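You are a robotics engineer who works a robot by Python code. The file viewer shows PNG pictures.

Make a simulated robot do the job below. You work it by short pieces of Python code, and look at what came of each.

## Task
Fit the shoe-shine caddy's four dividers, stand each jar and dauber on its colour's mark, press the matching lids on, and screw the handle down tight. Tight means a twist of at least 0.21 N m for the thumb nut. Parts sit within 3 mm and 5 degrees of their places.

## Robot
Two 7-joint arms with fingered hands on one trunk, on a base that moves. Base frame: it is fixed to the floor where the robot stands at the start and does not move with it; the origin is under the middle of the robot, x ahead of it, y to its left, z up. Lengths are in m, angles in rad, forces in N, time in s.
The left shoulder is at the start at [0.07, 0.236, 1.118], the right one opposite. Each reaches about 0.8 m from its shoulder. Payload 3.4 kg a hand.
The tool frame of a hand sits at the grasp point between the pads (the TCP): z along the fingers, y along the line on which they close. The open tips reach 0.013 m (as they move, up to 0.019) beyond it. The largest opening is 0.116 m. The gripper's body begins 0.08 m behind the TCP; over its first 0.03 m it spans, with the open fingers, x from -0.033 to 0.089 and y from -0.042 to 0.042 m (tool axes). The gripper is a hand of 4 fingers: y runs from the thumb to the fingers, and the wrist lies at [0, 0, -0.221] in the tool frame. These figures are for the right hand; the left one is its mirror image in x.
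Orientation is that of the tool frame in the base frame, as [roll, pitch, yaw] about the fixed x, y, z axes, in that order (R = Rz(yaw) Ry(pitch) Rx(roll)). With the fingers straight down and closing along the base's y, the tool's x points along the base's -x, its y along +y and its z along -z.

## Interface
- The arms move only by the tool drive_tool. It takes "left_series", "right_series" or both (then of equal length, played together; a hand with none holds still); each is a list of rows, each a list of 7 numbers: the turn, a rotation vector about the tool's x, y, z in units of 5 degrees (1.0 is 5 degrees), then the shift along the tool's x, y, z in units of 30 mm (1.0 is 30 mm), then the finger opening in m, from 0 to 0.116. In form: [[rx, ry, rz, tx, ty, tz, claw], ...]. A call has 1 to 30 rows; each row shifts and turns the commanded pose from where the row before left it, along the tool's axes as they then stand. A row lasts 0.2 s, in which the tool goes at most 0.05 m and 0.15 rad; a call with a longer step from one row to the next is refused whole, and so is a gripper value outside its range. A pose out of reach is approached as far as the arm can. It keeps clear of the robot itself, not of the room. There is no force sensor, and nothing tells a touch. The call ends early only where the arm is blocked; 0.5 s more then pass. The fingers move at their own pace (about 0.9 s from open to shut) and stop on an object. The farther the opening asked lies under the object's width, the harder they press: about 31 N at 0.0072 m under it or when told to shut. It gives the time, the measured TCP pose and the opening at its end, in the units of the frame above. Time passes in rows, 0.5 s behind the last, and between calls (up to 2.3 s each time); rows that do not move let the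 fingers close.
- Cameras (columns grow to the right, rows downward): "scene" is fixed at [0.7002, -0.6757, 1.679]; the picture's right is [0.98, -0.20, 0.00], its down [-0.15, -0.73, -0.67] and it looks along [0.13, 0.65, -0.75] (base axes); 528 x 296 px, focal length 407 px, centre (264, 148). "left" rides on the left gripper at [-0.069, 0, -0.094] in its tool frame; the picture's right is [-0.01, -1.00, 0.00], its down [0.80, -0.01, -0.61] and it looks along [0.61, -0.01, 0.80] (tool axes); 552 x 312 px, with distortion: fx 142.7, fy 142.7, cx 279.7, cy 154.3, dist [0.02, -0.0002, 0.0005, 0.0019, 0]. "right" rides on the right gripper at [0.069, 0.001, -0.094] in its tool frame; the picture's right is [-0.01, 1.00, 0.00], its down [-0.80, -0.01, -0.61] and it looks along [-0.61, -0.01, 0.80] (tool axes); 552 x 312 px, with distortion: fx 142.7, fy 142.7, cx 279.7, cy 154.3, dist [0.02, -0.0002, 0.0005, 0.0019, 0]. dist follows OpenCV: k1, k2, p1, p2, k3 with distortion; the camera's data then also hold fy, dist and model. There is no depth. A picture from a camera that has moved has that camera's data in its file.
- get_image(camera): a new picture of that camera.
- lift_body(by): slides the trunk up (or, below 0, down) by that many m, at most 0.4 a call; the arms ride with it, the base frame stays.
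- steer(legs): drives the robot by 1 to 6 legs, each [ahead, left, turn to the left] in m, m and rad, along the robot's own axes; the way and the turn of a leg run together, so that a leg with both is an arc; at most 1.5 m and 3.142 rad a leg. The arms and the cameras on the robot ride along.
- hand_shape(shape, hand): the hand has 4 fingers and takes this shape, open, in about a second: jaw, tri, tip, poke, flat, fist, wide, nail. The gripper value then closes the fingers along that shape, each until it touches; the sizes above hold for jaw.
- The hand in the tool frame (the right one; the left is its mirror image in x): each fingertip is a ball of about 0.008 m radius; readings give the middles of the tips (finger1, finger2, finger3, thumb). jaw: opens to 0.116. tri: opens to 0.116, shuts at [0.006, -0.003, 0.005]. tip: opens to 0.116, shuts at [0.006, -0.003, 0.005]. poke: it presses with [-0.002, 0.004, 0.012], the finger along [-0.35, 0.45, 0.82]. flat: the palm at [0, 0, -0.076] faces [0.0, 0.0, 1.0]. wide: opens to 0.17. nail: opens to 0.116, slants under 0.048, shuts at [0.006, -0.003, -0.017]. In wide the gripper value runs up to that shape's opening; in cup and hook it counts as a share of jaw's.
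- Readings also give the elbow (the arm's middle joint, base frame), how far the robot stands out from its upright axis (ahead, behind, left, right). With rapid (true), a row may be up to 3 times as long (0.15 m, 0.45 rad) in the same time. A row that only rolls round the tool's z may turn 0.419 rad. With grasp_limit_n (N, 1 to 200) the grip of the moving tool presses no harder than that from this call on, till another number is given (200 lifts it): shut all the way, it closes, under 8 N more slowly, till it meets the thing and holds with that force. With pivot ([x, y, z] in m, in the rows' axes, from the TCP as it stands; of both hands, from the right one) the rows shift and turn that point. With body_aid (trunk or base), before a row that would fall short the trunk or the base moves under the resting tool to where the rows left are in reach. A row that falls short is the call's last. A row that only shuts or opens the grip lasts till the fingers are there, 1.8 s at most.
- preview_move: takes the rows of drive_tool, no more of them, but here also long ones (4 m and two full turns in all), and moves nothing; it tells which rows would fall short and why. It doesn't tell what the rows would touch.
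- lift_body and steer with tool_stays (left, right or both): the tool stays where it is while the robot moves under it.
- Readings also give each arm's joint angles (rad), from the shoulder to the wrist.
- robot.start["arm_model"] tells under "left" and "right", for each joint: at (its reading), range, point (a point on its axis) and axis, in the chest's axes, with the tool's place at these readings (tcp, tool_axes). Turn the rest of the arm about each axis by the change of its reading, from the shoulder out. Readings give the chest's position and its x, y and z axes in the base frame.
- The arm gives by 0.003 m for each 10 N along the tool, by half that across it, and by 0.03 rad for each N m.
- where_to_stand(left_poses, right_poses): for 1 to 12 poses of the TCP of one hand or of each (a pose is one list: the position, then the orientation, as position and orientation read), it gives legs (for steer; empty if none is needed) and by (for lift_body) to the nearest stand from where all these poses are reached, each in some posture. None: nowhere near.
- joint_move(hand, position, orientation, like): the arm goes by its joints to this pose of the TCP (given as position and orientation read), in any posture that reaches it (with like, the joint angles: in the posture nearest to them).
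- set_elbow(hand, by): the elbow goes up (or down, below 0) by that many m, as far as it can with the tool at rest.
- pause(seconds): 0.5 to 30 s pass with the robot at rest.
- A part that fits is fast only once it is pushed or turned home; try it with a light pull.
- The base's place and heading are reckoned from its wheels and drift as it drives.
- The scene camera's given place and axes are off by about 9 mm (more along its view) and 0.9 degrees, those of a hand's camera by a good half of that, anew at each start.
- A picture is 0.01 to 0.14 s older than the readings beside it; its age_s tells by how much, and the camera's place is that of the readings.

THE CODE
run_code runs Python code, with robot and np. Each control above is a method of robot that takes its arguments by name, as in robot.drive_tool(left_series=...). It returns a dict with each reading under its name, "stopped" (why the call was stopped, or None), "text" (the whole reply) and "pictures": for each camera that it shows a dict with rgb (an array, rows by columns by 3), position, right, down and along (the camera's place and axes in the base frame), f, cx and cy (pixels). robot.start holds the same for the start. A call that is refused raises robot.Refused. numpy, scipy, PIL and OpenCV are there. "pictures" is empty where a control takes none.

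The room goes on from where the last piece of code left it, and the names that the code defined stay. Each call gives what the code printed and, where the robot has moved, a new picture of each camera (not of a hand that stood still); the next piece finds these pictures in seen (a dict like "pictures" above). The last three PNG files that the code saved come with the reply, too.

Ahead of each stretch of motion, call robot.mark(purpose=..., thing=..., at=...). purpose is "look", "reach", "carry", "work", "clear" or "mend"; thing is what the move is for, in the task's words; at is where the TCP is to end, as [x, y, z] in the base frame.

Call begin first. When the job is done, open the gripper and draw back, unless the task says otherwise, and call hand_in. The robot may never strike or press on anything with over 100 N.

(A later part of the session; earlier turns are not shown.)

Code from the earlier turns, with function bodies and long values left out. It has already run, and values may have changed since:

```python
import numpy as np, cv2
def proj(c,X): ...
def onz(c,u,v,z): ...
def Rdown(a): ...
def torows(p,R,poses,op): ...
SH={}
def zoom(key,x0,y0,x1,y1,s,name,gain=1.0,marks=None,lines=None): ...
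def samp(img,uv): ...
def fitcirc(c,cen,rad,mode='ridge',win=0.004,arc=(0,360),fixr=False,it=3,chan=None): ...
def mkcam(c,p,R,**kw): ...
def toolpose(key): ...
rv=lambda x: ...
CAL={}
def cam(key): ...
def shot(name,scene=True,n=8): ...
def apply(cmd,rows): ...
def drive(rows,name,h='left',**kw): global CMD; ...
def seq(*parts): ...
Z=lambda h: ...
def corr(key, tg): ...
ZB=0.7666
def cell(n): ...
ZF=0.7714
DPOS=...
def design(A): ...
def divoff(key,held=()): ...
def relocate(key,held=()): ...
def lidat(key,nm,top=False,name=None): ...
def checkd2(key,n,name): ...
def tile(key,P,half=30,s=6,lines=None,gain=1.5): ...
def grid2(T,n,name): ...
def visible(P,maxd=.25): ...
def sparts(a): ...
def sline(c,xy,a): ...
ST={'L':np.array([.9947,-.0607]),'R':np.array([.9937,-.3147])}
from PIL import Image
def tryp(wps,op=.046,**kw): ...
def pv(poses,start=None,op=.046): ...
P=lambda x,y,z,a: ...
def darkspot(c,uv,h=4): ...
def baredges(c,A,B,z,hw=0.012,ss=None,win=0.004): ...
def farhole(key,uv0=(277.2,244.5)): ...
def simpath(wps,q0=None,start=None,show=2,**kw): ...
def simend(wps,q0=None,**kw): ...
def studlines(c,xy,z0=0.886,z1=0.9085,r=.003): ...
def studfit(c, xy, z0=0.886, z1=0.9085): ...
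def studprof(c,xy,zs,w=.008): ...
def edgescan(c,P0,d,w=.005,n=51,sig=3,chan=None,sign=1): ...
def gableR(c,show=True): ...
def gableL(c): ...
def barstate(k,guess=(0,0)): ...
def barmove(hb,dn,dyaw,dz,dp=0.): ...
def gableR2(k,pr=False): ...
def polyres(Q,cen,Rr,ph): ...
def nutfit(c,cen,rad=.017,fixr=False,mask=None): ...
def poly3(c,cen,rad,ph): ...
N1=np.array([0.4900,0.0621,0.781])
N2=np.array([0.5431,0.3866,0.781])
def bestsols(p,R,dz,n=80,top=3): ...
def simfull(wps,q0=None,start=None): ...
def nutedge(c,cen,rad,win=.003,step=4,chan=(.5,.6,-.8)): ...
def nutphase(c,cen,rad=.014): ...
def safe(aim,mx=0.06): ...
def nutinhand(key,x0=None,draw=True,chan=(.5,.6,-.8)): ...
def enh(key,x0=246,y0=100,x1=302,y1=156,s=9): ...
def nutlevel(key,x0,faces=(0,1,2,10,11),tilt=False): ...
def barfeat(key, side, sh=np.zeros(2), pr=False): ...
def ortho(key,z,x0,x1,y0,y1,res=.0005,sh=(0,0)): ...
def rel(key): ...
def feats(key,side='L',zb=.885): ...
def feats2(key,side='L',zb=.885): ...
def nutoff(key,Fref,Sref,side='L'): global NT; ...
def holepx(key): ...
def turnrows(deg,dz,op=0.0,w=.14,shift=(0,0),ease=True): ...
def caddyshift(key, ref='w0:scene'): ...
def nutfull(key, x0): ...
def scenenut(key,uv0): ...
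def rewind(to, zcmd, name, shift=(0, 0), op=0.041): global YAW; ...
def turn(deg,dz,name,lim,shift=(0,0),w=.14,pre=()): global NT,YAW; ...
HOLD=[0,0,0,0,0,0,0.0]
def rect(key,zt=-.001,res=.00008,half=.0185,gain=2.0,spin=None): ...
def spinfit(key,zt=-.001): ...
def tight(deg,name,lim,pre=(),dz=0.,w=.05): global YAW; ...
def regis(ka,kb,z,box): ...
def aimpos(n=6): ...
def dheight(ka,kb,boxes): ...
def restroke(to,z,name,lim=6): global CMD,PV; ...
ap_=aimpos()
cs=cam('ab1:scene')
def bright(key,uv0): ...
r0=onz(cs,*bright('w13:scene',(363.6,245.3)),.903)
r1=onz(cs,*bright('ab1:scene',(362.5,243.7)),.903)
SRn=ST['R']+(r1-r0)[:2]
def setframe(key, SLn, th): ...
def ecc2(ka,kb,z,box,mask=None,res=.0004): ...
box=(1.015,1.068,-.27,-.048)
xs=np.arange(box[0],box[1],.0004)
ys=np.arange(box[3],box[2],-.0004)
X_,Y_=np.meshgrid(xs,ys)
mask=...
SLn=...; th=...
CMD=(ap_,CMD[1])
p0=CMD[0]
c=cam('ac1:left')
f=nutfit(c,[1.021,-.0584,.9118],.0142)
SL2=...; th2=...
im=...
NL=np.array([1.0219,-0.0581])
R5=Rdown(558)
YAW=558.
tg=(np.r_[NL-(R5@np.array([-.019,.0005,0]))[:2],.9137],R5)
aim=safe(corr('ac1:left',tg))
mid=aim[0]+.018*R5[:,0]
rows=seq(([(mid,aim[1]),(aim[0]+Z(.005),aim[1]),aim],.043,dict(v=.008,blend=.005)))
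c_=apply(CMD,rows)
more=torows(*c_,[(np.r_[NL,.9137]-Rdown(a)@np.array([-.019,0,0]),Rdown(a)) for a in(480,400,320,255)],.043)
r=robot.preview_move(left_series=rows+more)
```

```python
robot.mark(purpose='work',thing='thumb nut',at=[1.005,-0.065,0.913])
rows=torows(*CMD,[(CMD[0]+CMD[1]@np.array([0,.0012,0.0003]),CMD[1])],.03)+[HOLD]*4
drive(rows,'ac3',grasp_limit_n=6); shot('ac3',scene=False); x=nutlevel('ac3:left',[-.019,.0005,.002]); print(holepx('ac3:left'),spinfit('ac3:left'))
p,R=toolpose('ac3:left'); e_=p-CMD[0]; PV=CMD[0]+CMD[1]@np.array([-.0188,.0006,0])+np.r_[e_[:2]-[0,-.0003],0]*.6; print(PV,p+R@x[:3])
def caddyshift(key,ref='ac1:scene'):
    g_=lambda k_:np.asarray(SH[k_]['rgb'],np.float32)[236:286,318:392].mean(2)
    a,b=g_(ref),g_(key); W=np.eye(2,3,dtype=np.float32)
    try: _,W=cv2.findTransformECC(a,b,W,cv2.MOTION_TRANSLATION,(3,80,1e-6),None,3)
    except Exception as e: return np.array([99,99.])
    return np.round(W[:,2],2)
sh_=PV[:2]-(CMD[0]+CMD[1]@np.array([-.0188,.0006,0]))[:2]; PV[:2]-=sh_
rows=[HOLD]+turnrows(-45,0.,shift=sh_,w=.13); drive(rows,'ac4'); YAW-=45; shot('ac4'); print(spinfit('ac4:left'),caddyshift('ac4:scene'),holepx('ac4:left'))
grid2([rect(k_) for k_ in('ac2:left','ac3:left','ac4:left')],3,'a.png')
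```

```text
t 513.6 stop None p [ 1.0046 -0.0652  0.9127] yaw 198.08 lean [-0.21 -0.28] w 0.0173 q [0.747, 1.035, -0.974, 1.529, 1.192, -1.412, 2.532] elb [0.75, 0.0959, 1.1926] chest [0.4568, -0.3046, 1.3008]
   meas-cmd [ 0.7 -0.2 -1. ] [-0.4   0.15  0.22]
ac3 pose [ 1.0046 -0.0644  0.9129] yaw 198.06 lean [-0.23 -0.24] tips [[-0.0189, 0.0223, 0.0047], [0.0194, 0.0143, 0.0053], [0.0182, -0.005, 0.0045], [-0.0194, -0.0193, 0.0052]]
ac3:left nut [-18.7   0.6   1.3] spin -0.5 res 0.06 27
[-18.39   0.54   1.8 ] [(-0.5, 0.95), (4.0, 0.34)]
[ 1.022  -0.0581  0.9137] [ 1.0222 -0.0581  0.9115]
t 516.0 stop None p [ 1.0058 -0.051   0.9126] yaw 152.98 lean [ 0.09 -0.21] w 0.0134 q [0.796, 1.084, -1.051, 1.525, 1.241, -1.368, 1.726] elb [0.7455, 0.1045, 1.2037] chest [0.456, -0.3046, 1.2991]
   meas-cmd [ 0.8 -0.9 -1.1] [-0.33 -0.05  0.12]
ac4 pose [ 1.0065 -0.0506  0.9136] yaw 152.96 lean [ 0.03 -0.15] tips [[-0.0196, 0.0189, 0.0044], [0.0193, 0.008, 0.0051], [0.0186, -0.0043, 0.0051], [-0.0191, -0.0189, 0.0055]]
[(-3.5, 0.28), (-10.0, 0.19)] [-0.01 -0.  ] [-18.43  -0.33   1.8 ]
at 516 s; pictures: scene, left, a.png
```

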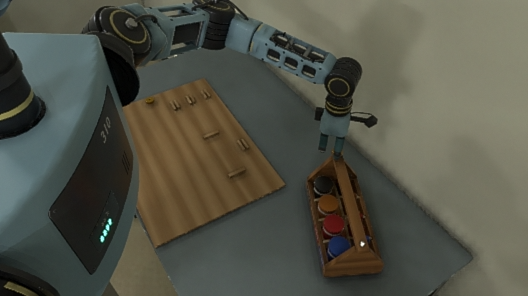

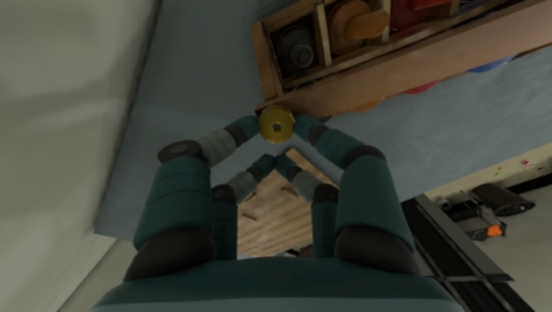

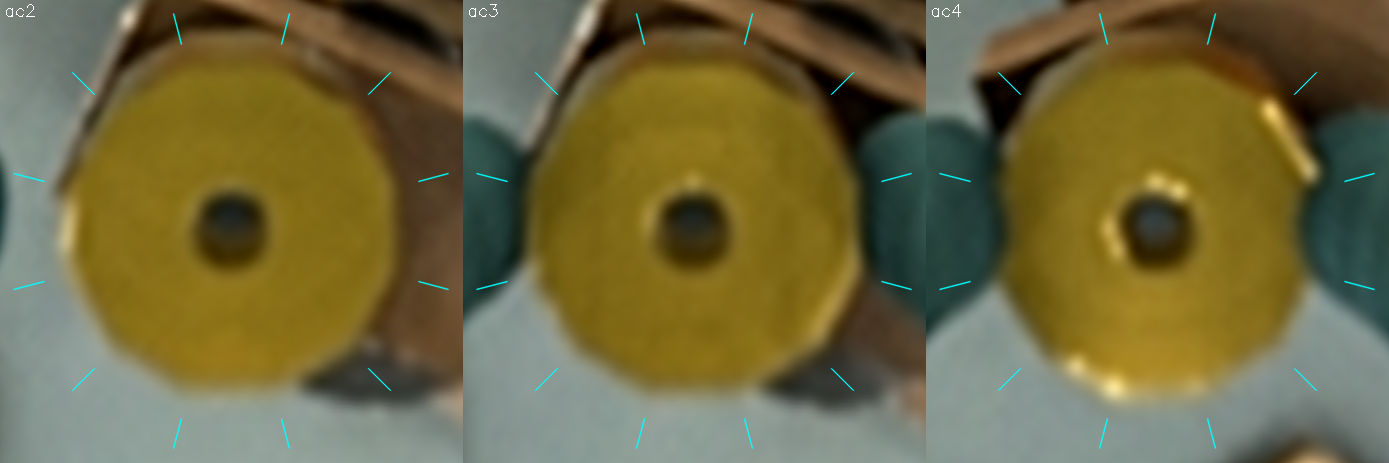

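```python
tight(-75,'ac5',6,w=.13)
grid2([rect(k_,.001) for k_ in('ac3:left','ac4:left','ac5:left')],3,'a.png')
```

```text
t 519.6 stop None p [ 1.0242 -0.039   0.9138] yaw 78.38 lean [-0.03 -0.29] w 0.0128 q [0.853, 1.051, -1.084, 1.415, 1.264, -1.365, 0.354] elb [0.7543, 0.0955, 1.2076] chest [0.4565, -0.3041, 1.2991]
   meas-cmd [-1.2  0.6  0.1] [-0.28  0.16  0.52]
ac5 pose [ 1.0249 -0.0393  0.9143] yaw 78.36 lean [-0.1  -0.24] tips [[-0.0189, 0.0207, 0.0052], [0.0193, 0.008, 0.0051], [0.0186, -0.0043, 0.0051], [-0.0184, -0.0179, 0.0038]]
  lag deg 0.5 spin [(-0.5, 1.0), (-2.5, 0.66)] caddy px [-0.01 -0.01]
at 520 s; pictures: scene, left, a.png
```

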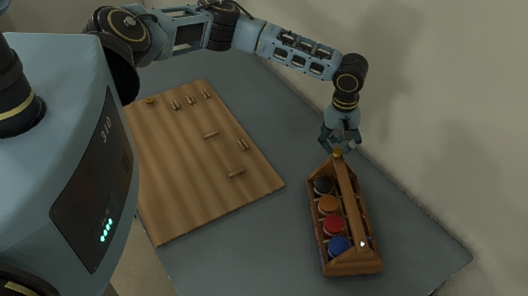

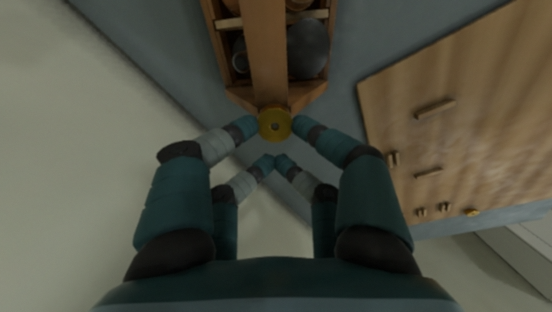

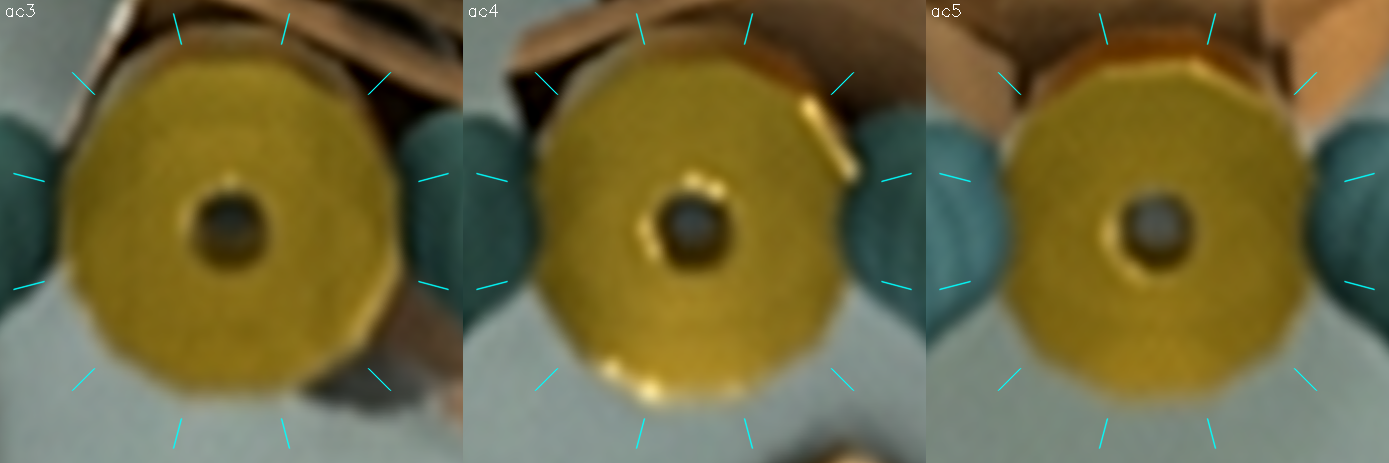

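```python
tight(-14,'ac6',6,w=.1)
grid2([rect(k_,.001) for k_ in('ac4:left','ac5:left','ac6:left')],3,'a.png')
```

```text
t 521.0 stop None p [ 1.0291 -0.0409  0.9136] yaw 64.23 lean [ 0.03 -0.14] w 0.0134 q [0.89, 1.04, -1.126, 1.391, 1.274, -1.354, 0.101] elb [0.7609, 0.0908, 1.2095] chest [0.4572, -0.3047, 1.3015]
   meas-cmd [-0.7  0.1 -0.1] [-0.11  0.09  0.37]
ac6 pose [ 1.0296 -0.041   0.9142] yaw 64.15 lean [ 0.05 -0.1 ] tips [[-0.0189, 0.0207, 0.0052], [0.0193, 0.008, 0.0051], [0.0186, -0.0043, 0.0051], [-0.0184, -0.0179, 0.0038]]
  lag deg 0.29 spin [(-4.5, 0.61), (-9.5, 0.84)] caddy px [ 0.01 -0.03]
at 521 s; pictures: scene, left, a.png
```

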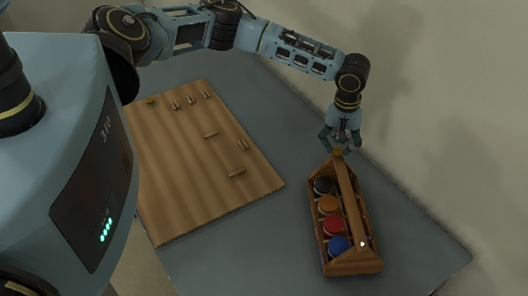

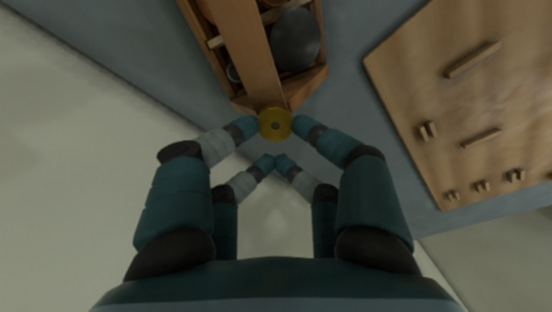

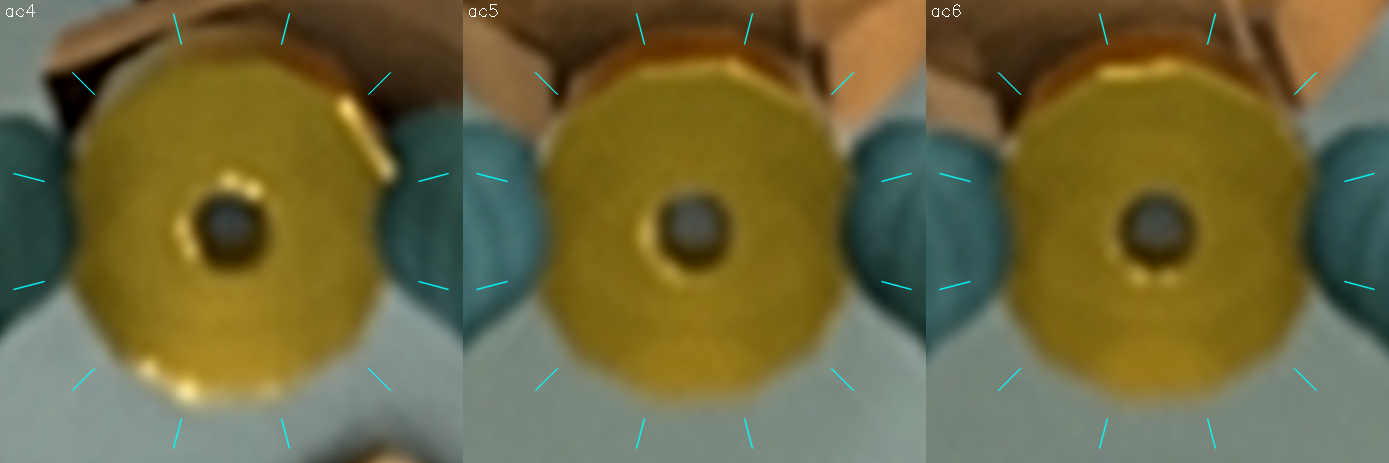

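```python
tight(-15,'ac7',12,w=.07,dz=-.001,pre=[HOLD])
grid2([rect(k_,.001) for k_ in('ac5:left','ac6:left','ac7:left')],3,'a.png')
```

```text
t 523.1 stop None p [ 1.0329 -0.043   0.9126] yaw 49.05 lean [ 0.11 -0.1 ] w 0.0126 q [0.902, 1.021, -1.133, 1.365, 1.274, -1.354, -0.168] elb [0.7664, 0.0882, 1.2059] chest [0.4567, -0.3047, 1.3015]
   meas-cmd [-1.   0.6 -0.1] [-0.03 -0.    0.18]
ac7 pose [ 1.034  -0.0433  0.9128] yaw 49.07 lean [ 0.15 -0.1 ] tips [[-0.0192, 0.019, 0.0037], [0.0186, 0.0068, 0.0046], [0.0189, -0.0029, 0.0053], [-0.0184, -0.0179, 0.0038]]
  lag deg 0.21 spin [(-1.5, 0.95), (-1.5, 0.71)] caddy px [ 0.01 -0.02]
at 523 s; pictures: scene, left, a.png
```

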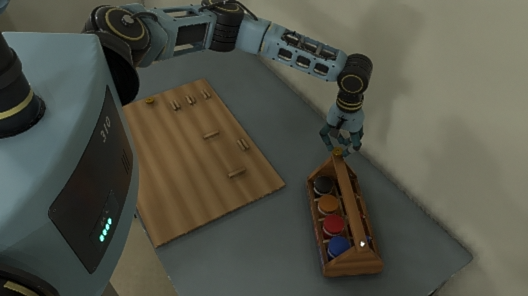

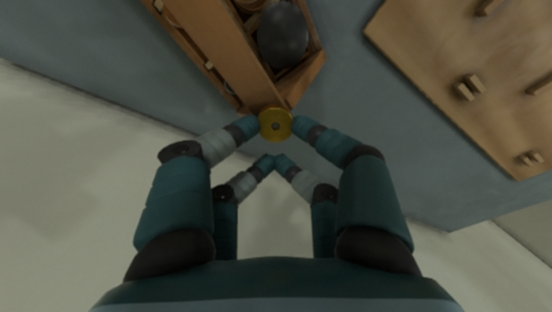

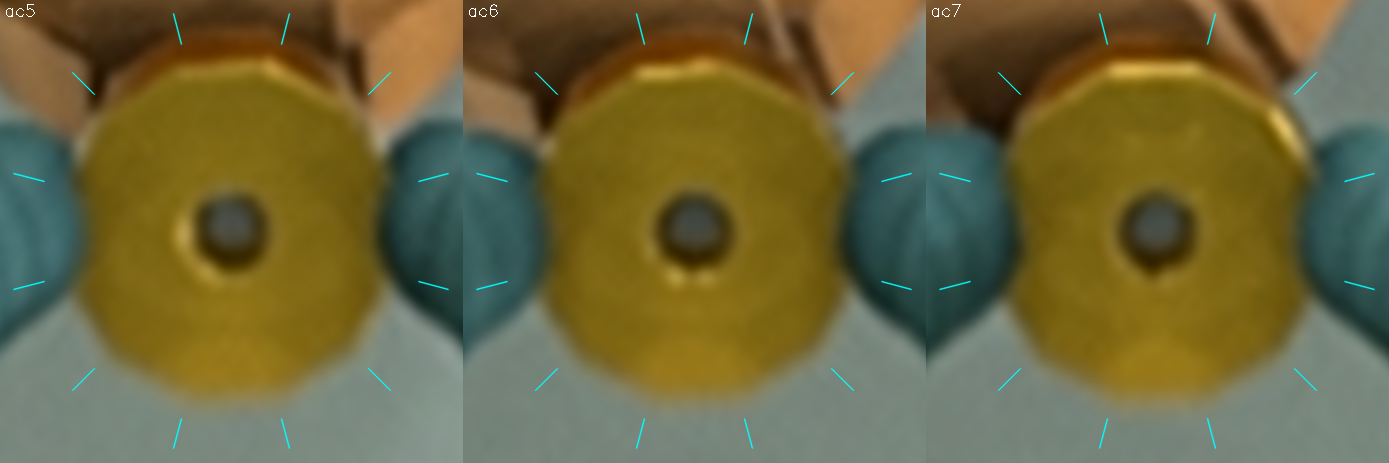

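```python
c=cam('aa5:left'); print(c['position'])
for y in(-.075,-.09,-.11,-.13):
    zs=np.arange(.876,.904,.0005); V=samp(c['rgb'],proj(c,np.c_[np.full(len(zs),.9947-.012+.0003),np.full(len(zs),y),zs])).reshape(-1,3); print(y,' '.join('%d'%v for v in V[::2,0]))
print(' '.join('%d'%round((v-.8)*1000) for v in zs[::2]))
T=[]
for k_,N in(('w8:left',N2),('ac7:left',N2),('aa3:left',N2),('r2:left',N1),('c1:left',N2),('ac7:left',N1),('aa4:left',N1),('z4:left',N1)):
    try: T.append(tile(k_,N-Z(.005),{'r2:left':40,'c1:left':50}.get(k_,10),{'r2:left':5,'c1:left':4}.get(k_,20),None,1.8))
    except Exception as e: print(k_,e)
grid2(T,4,'a.png')
print(visible(np.r_[N1[:2],ZB],.6)[:30])
```

```text
[ 0.9486 -0.0532  1.0044]
-0.075 13 12 11 9 14 19 25 36 47 58 69 80 83 86 87 86 85 84 83 81 78 73 66 59 53 47 46 44 44
-0.09 13 13 14 14 20 27 35 46 57 65 72 79 81 83 83 83 82 82 81 79 78 74 71 67 64 63 63 64 66
-0.11 28 25 22 25 28 35 45 56 65 75 82 86 90 91 91 90 89 88 89 89 88 88 86 85 85 86 86 86 86
-0.13 34 32 33 33 37 45 54 64 75 81 85 89 89 90 90 89 88 88 89 89 89 91 93 94 94 94 95 95 95
76 77 78 79 80 81 82 83 84 85 86 87 88 89 90 91 92 93 94 95 96 97 98 99 100 101 102 103 104
[(0.118, 'w4'), (0.118, 'w5'), (0.118, 'w6'), (0.15, 'w7'), (0.151, 'w3'), (0.175, 'w2'), (0.238, 'r2'), (0.239, 'r3'), (0.26, 'r1'), (0.304, 'f2'), (0.307, 'f3'), (0.324, 'h2'), (0.324, 'h3'), (0.324, 'h3b'), (0.334, 'i2'), (0.334, 'i3'), (0.334, 'i3b'), (0.335, 'f1'), (0.36, 'i1'), (0.364, 'h1'), (0.376, 'k2'), (0.377, 'k3'), (0.382, 'j1'), (0.387, 'k3a'), (0.395, 'k1'), (0.416, 's'), (0.551, 's5'), (0.552, 'f5'), (0.562, 's4'), (0.565, 'f4')]
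at 523 s; pictures: a.png
```

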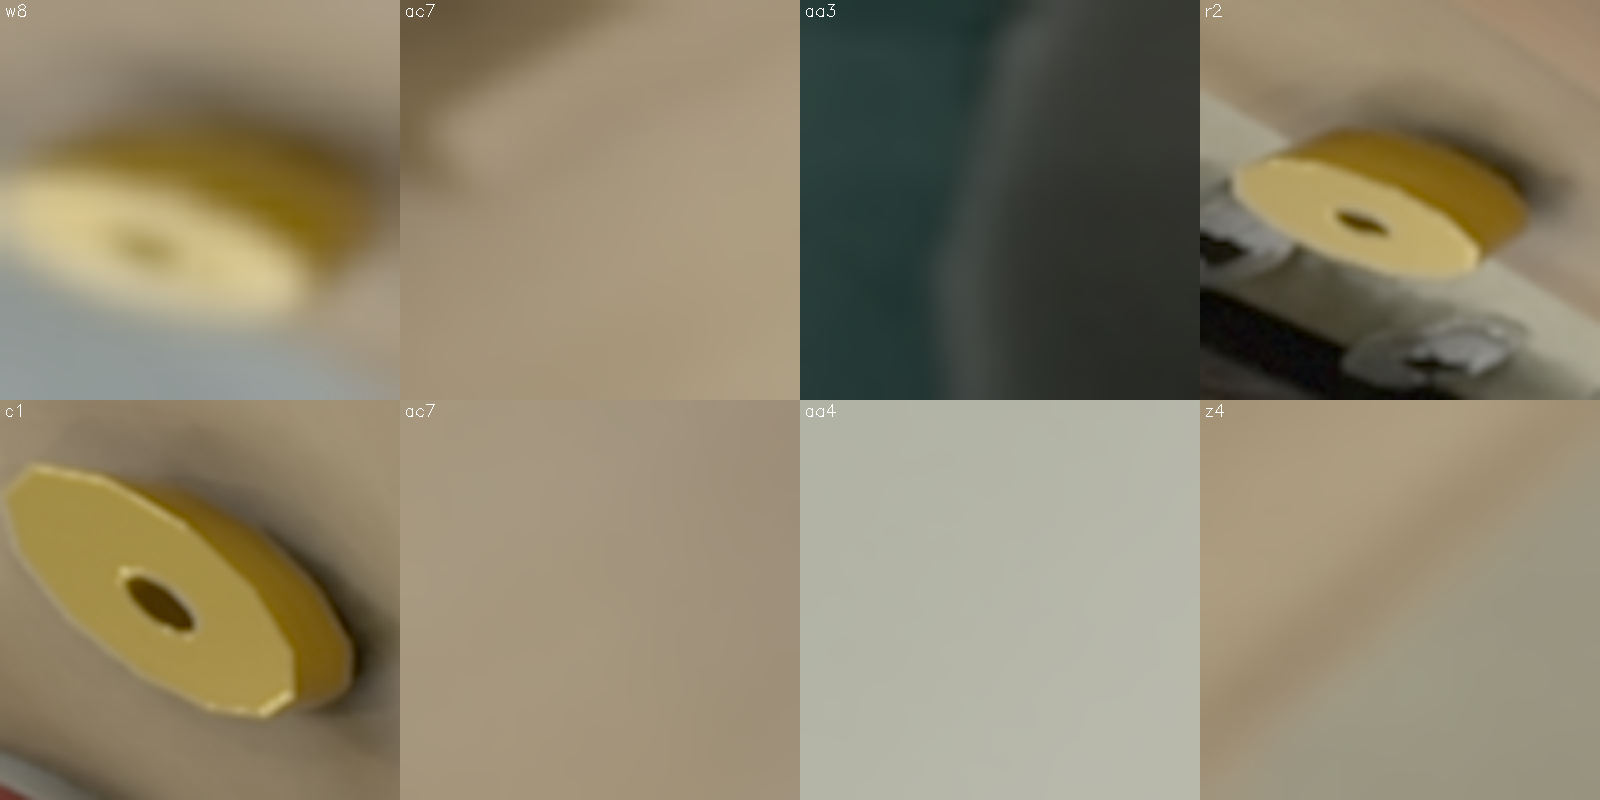

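```python
tight(-45,'ac8',6,w=.13)
grid2([rect(k_,.001) for k_ in('ac6:left','ac7:left','ac8:left')],3,'a.png')
```

```text
t 525.3 stop None p [ 1.0411 -0.0563  0.913 ] yaw 4.07 lean [ 0.18 -0.14] w 0.0131 q [0.935, 0.979, -1.159, 1.333, 1.267, -1.358, -0.939] elb [0.7731, 0.0792, 1.2064] chest [0.4567, -0.3045, 1.3016]
   meas-cmd [ 0.4 -0.1  0.3] [-0.01 -0.15  0.21]
ac8 pose [ 1.0414 -0.056   0.9139] yaw 4.08 lean [ 0.28 -0.15] tips [[-0.0196, 0.0206, 0.0035], [0.019, 0.0085, 0.0048], [0.0189, -0.0029, 0.0053], [-0.0184, -0.0179, 0.0038]]
  lag deg 0.21 spin [(-1.5, 1.09), (-3.5, 0.46)] caddy px [ 0.   -0.03]
at 525 s; pictures: scene, left, a.png
```

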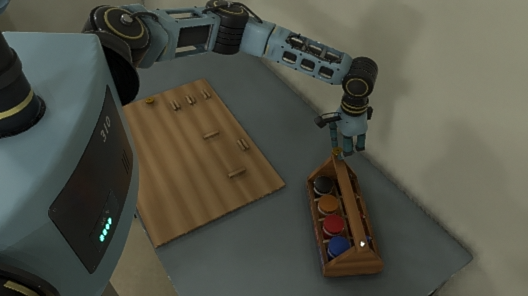

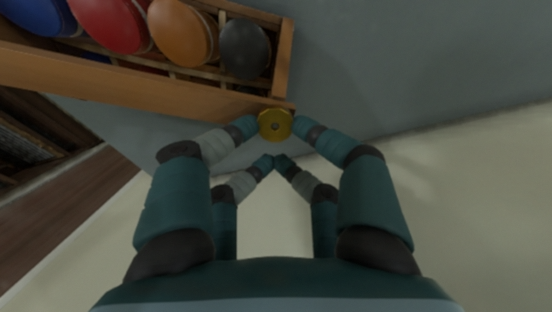

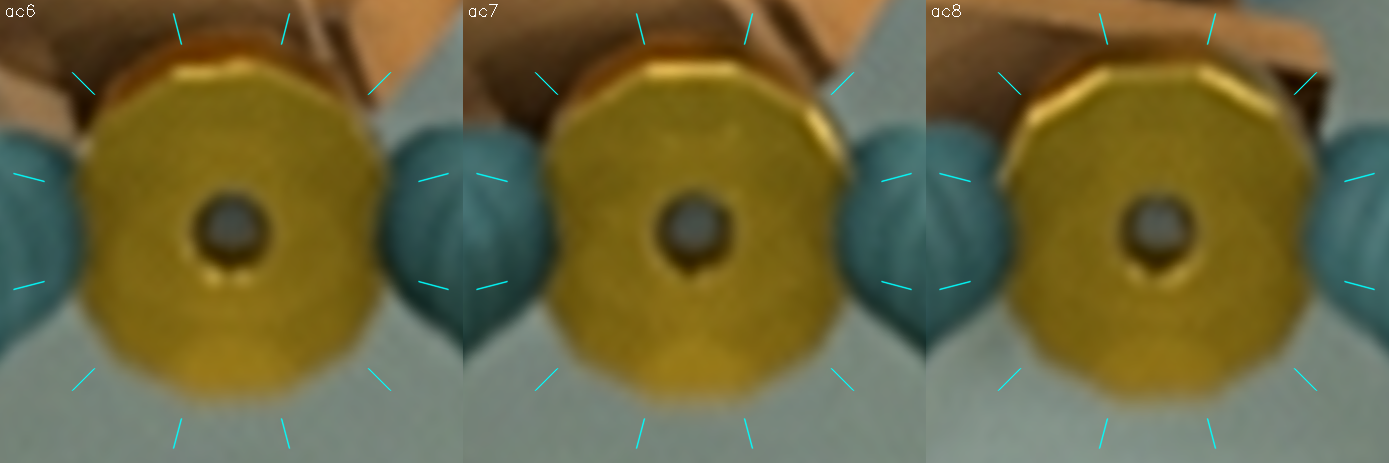

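```python
tight(-45,'ac9',6,w=.13,dz=-.0003)
grid2([rect(k_,.002) for k_ in('ac7:left','ac8:left','ac9:left')],3,'a.png')
for k_ in('ac5:left','ac6:left','ac7:left','ac8:left','ac9:left'):
    x=nutlevel(k_,[-.019,0,.002]); p,R=toolpose(k_); print(np.round(p+R@x[:3],4))
```

```text
t 527.6 stop None p [ 1.0364 -0.0701  0.9126] yaw 319.15 lean [-0.15  0.01] w 0.0137 q [0.977, 0.97, -1.227, 1.358, 1.285, -1.349, -1.679] elb [0.7769, 0.0739, 1.212] chest [0.4548, -0.3038, 1.3002]
   meas-cmd [-0.2 -0.1  0.2] [0.11 0.08 0.29]
ac9 pose [ 1.0367 -0.0701  0.913 ] yaw 319.08 lean [-0.11 -0.03] tips [[-0.019, 0.0194, 0.0044], [0.019, 0.0085, 0.0048], [0.0189, -0.0029, 0.0053], [-0.0184, -0.0179, 0.0038]]
  lag deg 0.21 spin [(-0.5, 0.94), (-1.5, 0.44)] caddy px [ 0.   -0.01]
ac5:left nut [-19.4   1.1   1.2] spin -2.3 res 0.07 35
[ 1.0221 -0.0586  0.9132]
ac6:left nut [-19.9   0.9   1.5] spin -2.2 res 0.05 35
[ 1.0218 -0.0593  0.9127]
ac7:left nut [-20.    0.7   0.7] spin -1.2 res 0.05 35
[ 1.0214 -0.0589  0.9122]
ac8:left nut [-19.9   1.    0.6] spin -2.3 res 0.07 35
[ 1.0216 -0.0584  0.9132]
ac9:left nut [-20.1   0.4  -0.3] spin -0.7 res 0.09 28
[ 1.0212 -0.0572  0.9134]
at 528 s; pictures: scene, left, a.png
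```

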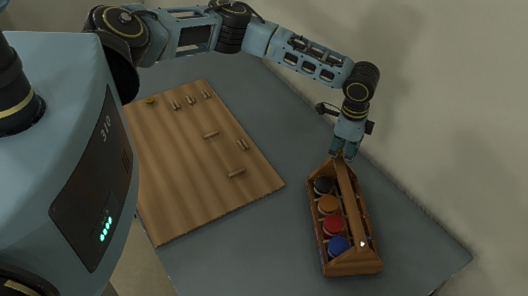

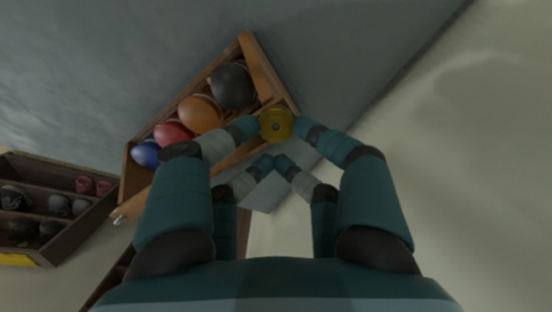

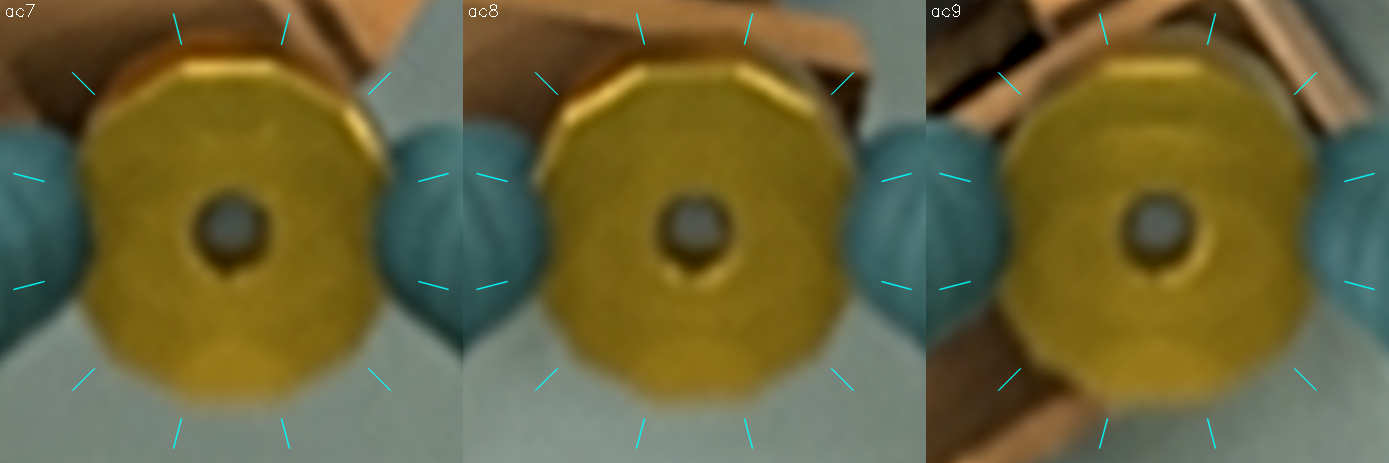

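```python
tight(-45,'ac10',6,w=.13)
grid2([rect(k_,.002) for k_ in('ac8:left','ac9:left','ac10:left')],3,'a.png')
```

```text
t 529.8 stop None p [ 1.0238 -0.0777  0.9137] yaw 274.17 lean [-0.31 -0.14] w 0.0137 q [0.977, 0.998, -1.251, 1.429, 1.288, -1.34, -2.412] elb [0.7708, 0.0811, 1.2127] chest [0.4548, -0.3038, 1.3002]
   meas-cmd [-0.1 -0.9  1.3] [-0.11  0.19  0.31]
ac10 pose [ 1.0243 -0.0773  0.9129] yaw 274.14 lean [-0.27 -0.12] tips [[-0.019, 0.0194, 0.0044], [0.019, 0.0085, 0.0048], [0.0189, -0.0029, 0.0053], [-0.0195, -0.0187, 0.0044]]
  lag deg 0.28 spin [(-2.0, 1.04), (6.0, 0.37)] caddy px [-0.02 -0.  ]
at 530 s; pictures: scene, left, a.png
```

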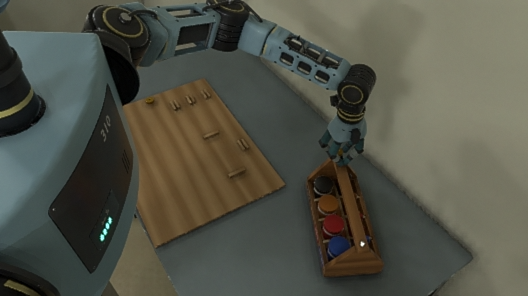

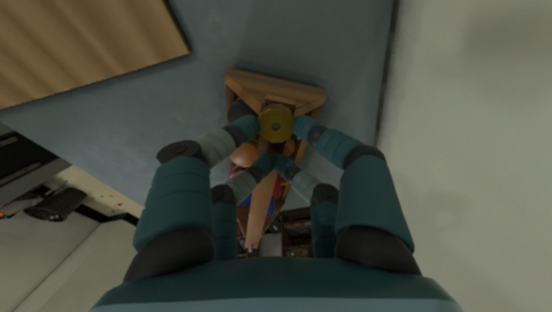

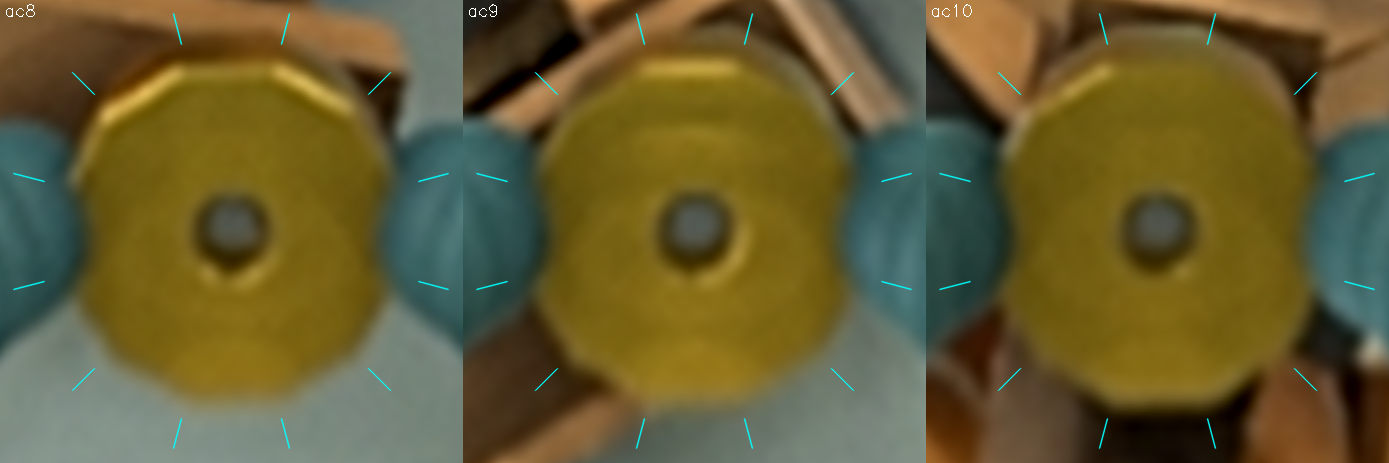

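```python
def rewind(to,zend,name,op=.041,up=.0055):
    global YAW,CMD
    p,R=CMD; deg=to-YAW; n=np.radians(abs(deg))/.28; wt=np.array([.35,.7]+[1.]*int(np.ceil(n-2))+[.65,.3]); s=np.cumsum(wt)/wt.sum(); pv=np.r_[PV[:2],p[2]]
    top=max(p[2],zend)+up; poses=[(p+Z(.0005),R),(np.r_[p[:2],top],R)]
    for a in s: Q=rv([0,0,np.radians(deg)*a]); q=pv+Q@(p-pv); poses.append((np.r_[q[:2],top],Q@R))
    poses+=[(np.r_[q[:2],top+(zend-top)*a],Q@R) for a in(.25,.7,1.)]
    rows=[[0,0,0,0,0,0,op]]+torows(p,R,poses,op); r=robot.preview_move(left_series=rows); assert 'every row' in r['text'],r['text']
    robot.mark(purpose='reach',thing='thumb nut',at=[float(a) for a in poses[-1][0]])
    drive(rows,name,rapid=True); YAW=to; shot(name); print('caddy px',caddyshift(name+':scene'))
    ap_=aimpos(); dA=ap_-CMD[0]; print('aim diff',np.round(dA*1000,1))
    if np.abs(dA).max()>.0012: CMD=(ap_,CMD[1])
    x=nutlevel(name+':left',[-.019,.0005,.001]); p,R=toolpose(name+':left'); print('  hole',holepx(name+':left'),'nut top',np.round(p+R@x[:3],4)); return x
x=rewind(544,.9128,'ad1')
Image.fromarray(np.hstack([enh(k_,236,85,316,165,8)[:640] for k_ in('ac2:left','ad1:left')])).save('a.png')
```

```text
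t 536.1 stop None p [ 1.0035 -0.0605  0.9131] yaw 183.93 lean [-0.23 -0.05] w 0.0412 q [0.766, 1.058, -1.011, 1.541, 1.208, -1.398, 2.292] elb [0.7472, 0.0981, 1.1986] chest [0.4552, -0.305, 1.3003]
   meas-cmd [ 0.2 -0.5  0.3] [-0.17  0.2   0.07]
ad1 pose [ 1.0031 -0.0605  0.9136] yaw 183.94 lean [-0.22  0.  ] tips [[-0.0193, 0.0287, 0.0048], [0.0189, 0.028, 0.0047], [0.0186, -0.0276, 0.0049], [-0.0181, -0.0287, 0.0052]]
caddy px [ 0.01 -0.03]
aim diff [-0.8 -1.1  0.2]
ad1:left nut [-20.    0.3   1.9] spin -2.5 res 0.07 31
  hole [-20.11   0.36   1.8 ] nut top [ 1.023  -0.0588  0.9116]
at 536 s; pictures: scene, left, a.png
```

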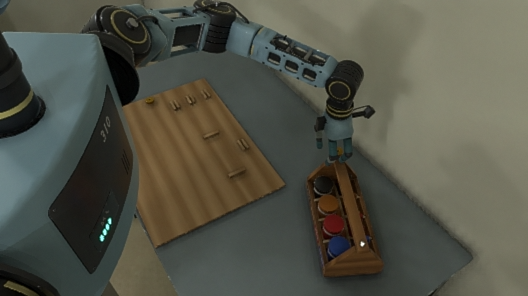

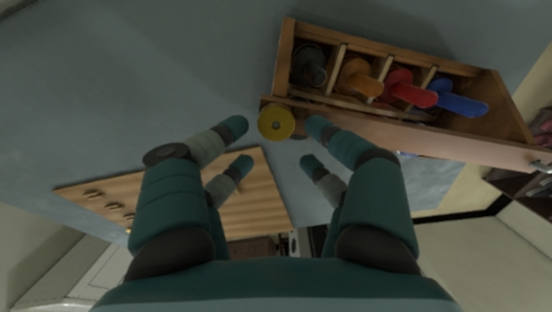

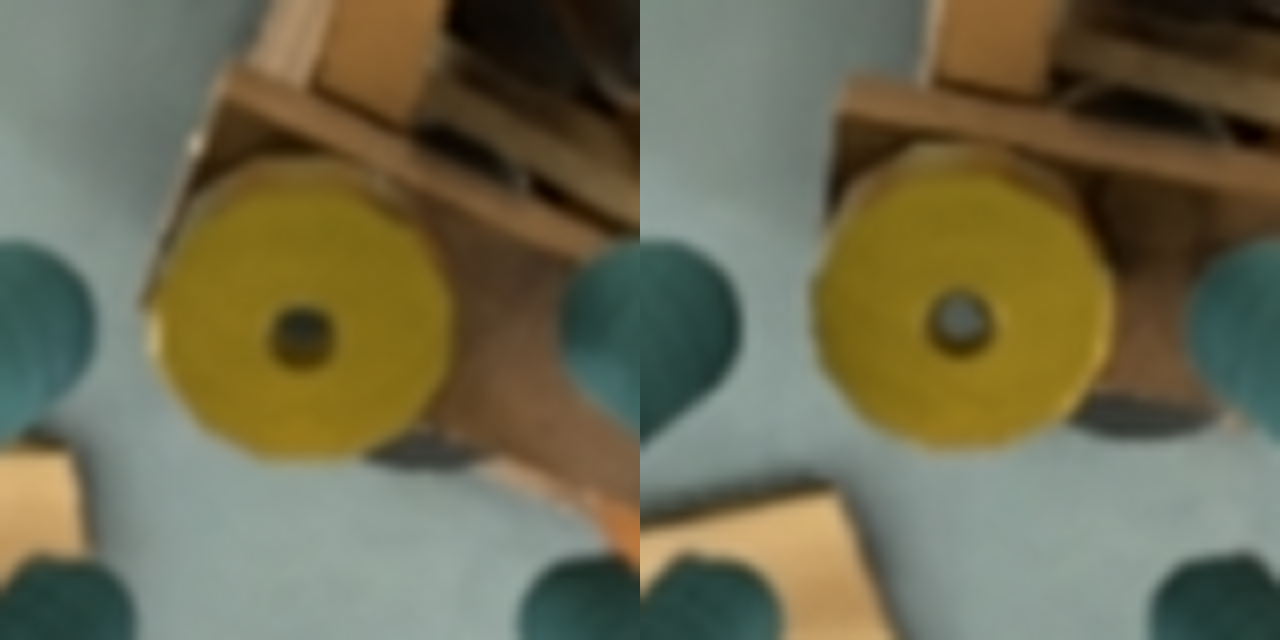

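```python
robot.mark(purpose='work',thing='thumb nut',at=[1.004,-0.06,0.9125])
rows=torows(*CMD,[(CMD[0]+CMD[1]@np.array([-.0006,0,0.0005]),CMD[1])],.03)+[HOLD]*4
drive(rows,'ad2',grasp_limit_n=6); shot('ad2',scene=False); print(holepx('ad2:left'),spinfit('ad2:left'))
PV=CMD[0]+CMD[1]@np.array([-.019,.0004,0]); print(PV)
tight(-45,'ad3',6,w=.13,pre=[HOLD])
grid2([rect(k_,.002) for k_ in('ad1:left','ad2:left','ad3:left')],3,'a.png')
```

```text
t 538.1 stop None p [ 1.0035 -0.0608  0.9138] yaw 183.93 lean [-0.23 -0.05] w 0.0168 q [0.77, 1.054, -1.011, 1.538, 1.206, -1.4, 2.292] elb [0.7517, 0.0974, 1.1967] chest [0.4551, -0.305, 1.3003]
   meas-cmd [-0.4 -0.9  1.5] [-0.17  0.2   0.07]
ad2 pose [ 1.0042 -0.0605  0.9139] yaw 183.87 lean [-0.24  0.05] tips [[-0.0192, 0.0224, 0.0038], [0.019, 0.0109, 0.004], [0.0193, -0.0071, 0.0036], [-0.0187, -0.0201, 0.0047]]
[-19.6    1.17   1.8 ] [(0.5, 0.78), (0.0, 0.38)]
[ 1.0228 -0.0583  0.9123]
t 540.4 stop None p [ 1.0067 -0.0466  0.9133] yaw 139.06 lean [0.01 0.19] w 0.0146 q [0.787, 1.075, -1.035, 1.508, 1.234, -1.375, 1.468] elb [0.7474, 0.0991, 1.2045] chest [0.4552, -0.3056, 1.2988]
   meas-cmd [-1.6 -0.5  1. ] [0.08 0.06 0.19]
ad3 pose [ 1.0077 -0.0463  0.9137] yaw 139.02 lean [-0.03  0.17] tips [[-0.0192, 0.0202, 0.0033], [0.0189, 0.0065, 0.0035], [0.019, -0.0048, 0.0044], [-0.0192, -0.0184, 0.0055]]
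  lag deg 0.16 spin [(-2.0, 0.66), (-3.5, 1.21)] caddy px [-0.   -0.01]
at 540 s; pictures: scene, left, a.png
```

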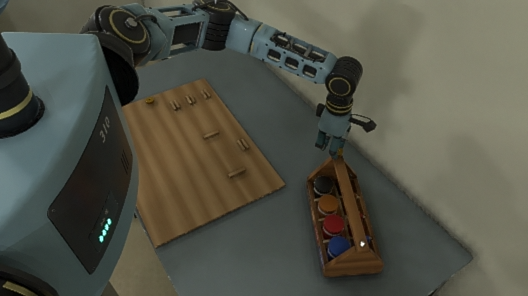

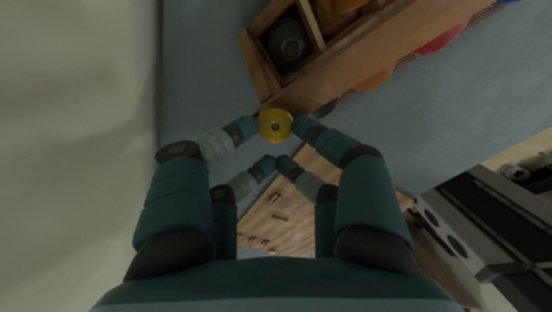

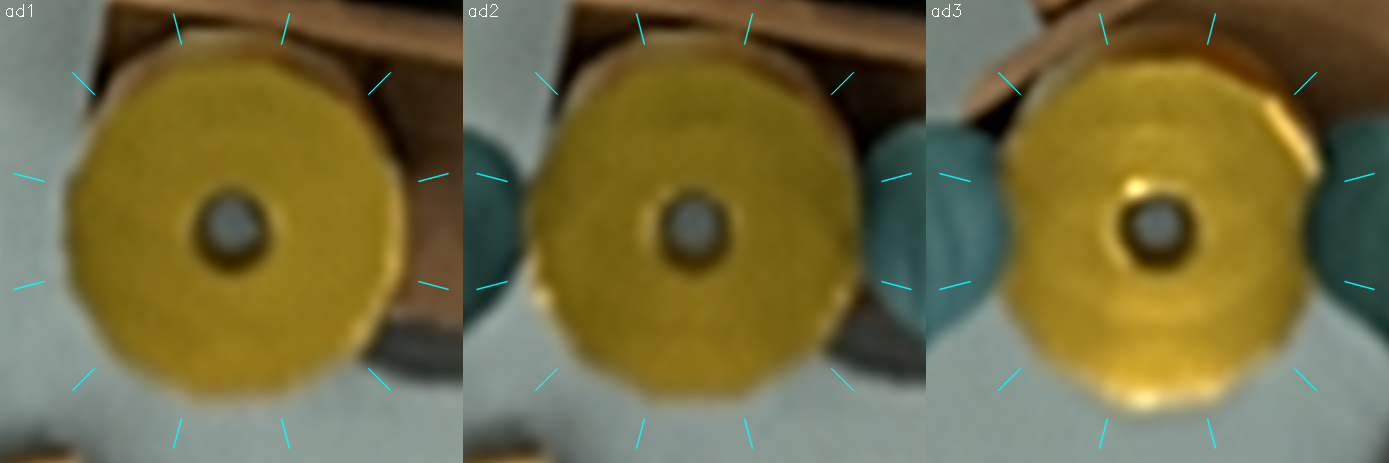

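```python
tight(-75,'ad4',6,w=.13,dz=-.0005)
grid2([rect(k_,.002) for k_ in('ad2:left','ad3:left','ad4:left')],3,'a.png')
```

```text
t 543.4 stop None p [ 1.0302 -0.0417  0.9129] yaw 63.94 lean [-0.05 -0.17] w 0.0146 q [0.88, 1.025, -1.108, 1.374, 1.265, -1.361, 0.091] elb [0.7609, 0.0855, 1.2082] chest [0.4542, -0.3049, 1.3008]
   meas-cmd [-0.6 -0.7  1.1] [-0.13  0.17  0.08]
ad4 pose [ 1.0308 -0.0421  0.9131] yaw 63.95 lean [-0.07 -0.15] tips [[-0.0192, 0.0202, 0.0033], [0.0189, 0.0065, 0.0035], [0.019, -0.0048, 0.0044], [-0.0192, -0.0184, 0.0055]]
  lag deg 0.09 spin [(7.5, 0.61), (9.5, 0.92)] caddy px [-0.16 -0.17]
at 543 s; pictures: scene, left, a.png
```

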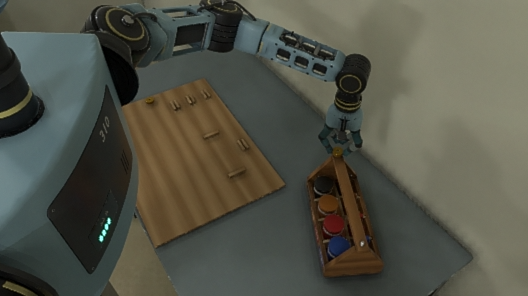

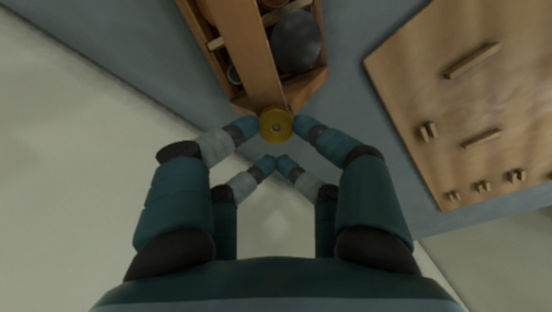

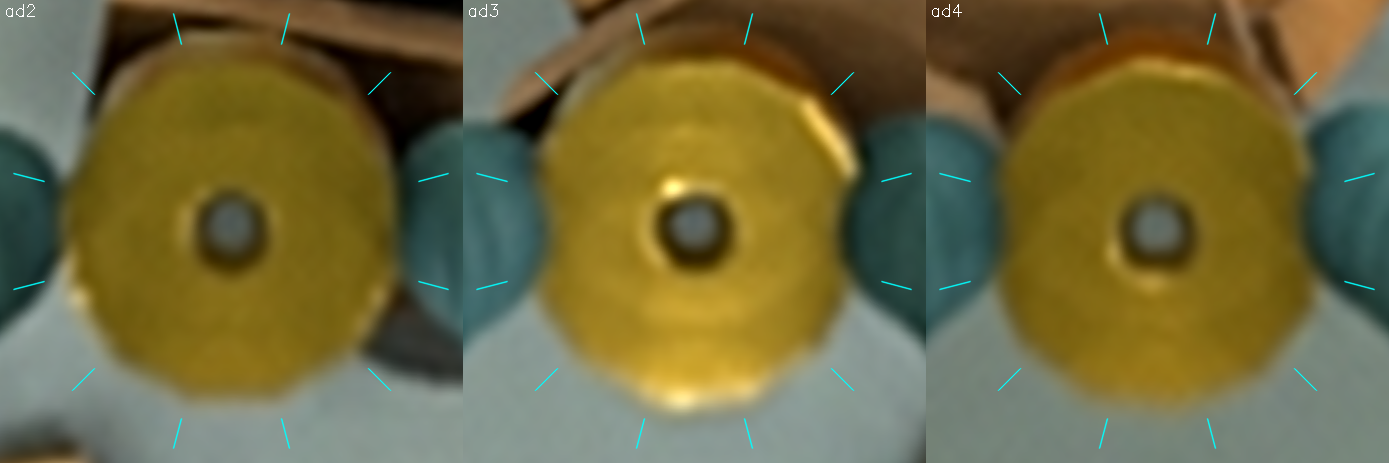

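```python
tight(-12,'ad5',6,w=.08)
grid2([rect(k_,.002) for k_ in('ad3:left','ad4:left','ad5:left')],3,'a.png')
grid2([zoom(k_,346,228,386,268,12,'b.png',1.3) for k_ in('ad3:scene','ad4:scene','ad5:scene')],3,'b.png')
```

```text
t 545.1 stop None p [ 1.0324 -0.0446  0.9124] yaw 52.25 lean [-0.13 -0.41] w 0.0139 q [0.887, 1.016, -1.114, 1.361, 1.271, -1.358, -0.117] elb [0.7613, 0.0847, 1.2092] chest [0.4535, -0.305, 1.3007]
   meas-cmd [-1.8 -1.5  0.6] [-0.35  0.24  0.39]
ad5 pose [ 1.0323 -0.0448  0.9124] yaw 52.28 lean [-0.08 -0.4 ] tips [[-0.0194, 0.0196, 0.0042], [0.0189, 0.0065, 0.0035], [0.019, -0.0048, 0.0044], [-0.0192, -0.0184, 0.0055]]
  lag deg 0.42 spin [(-2.5, 0.43), (-1.0, 0.77)] caddy px [-0.42 -0.24]
at 545 s; pictures: scene, left, a.png, b.png
```

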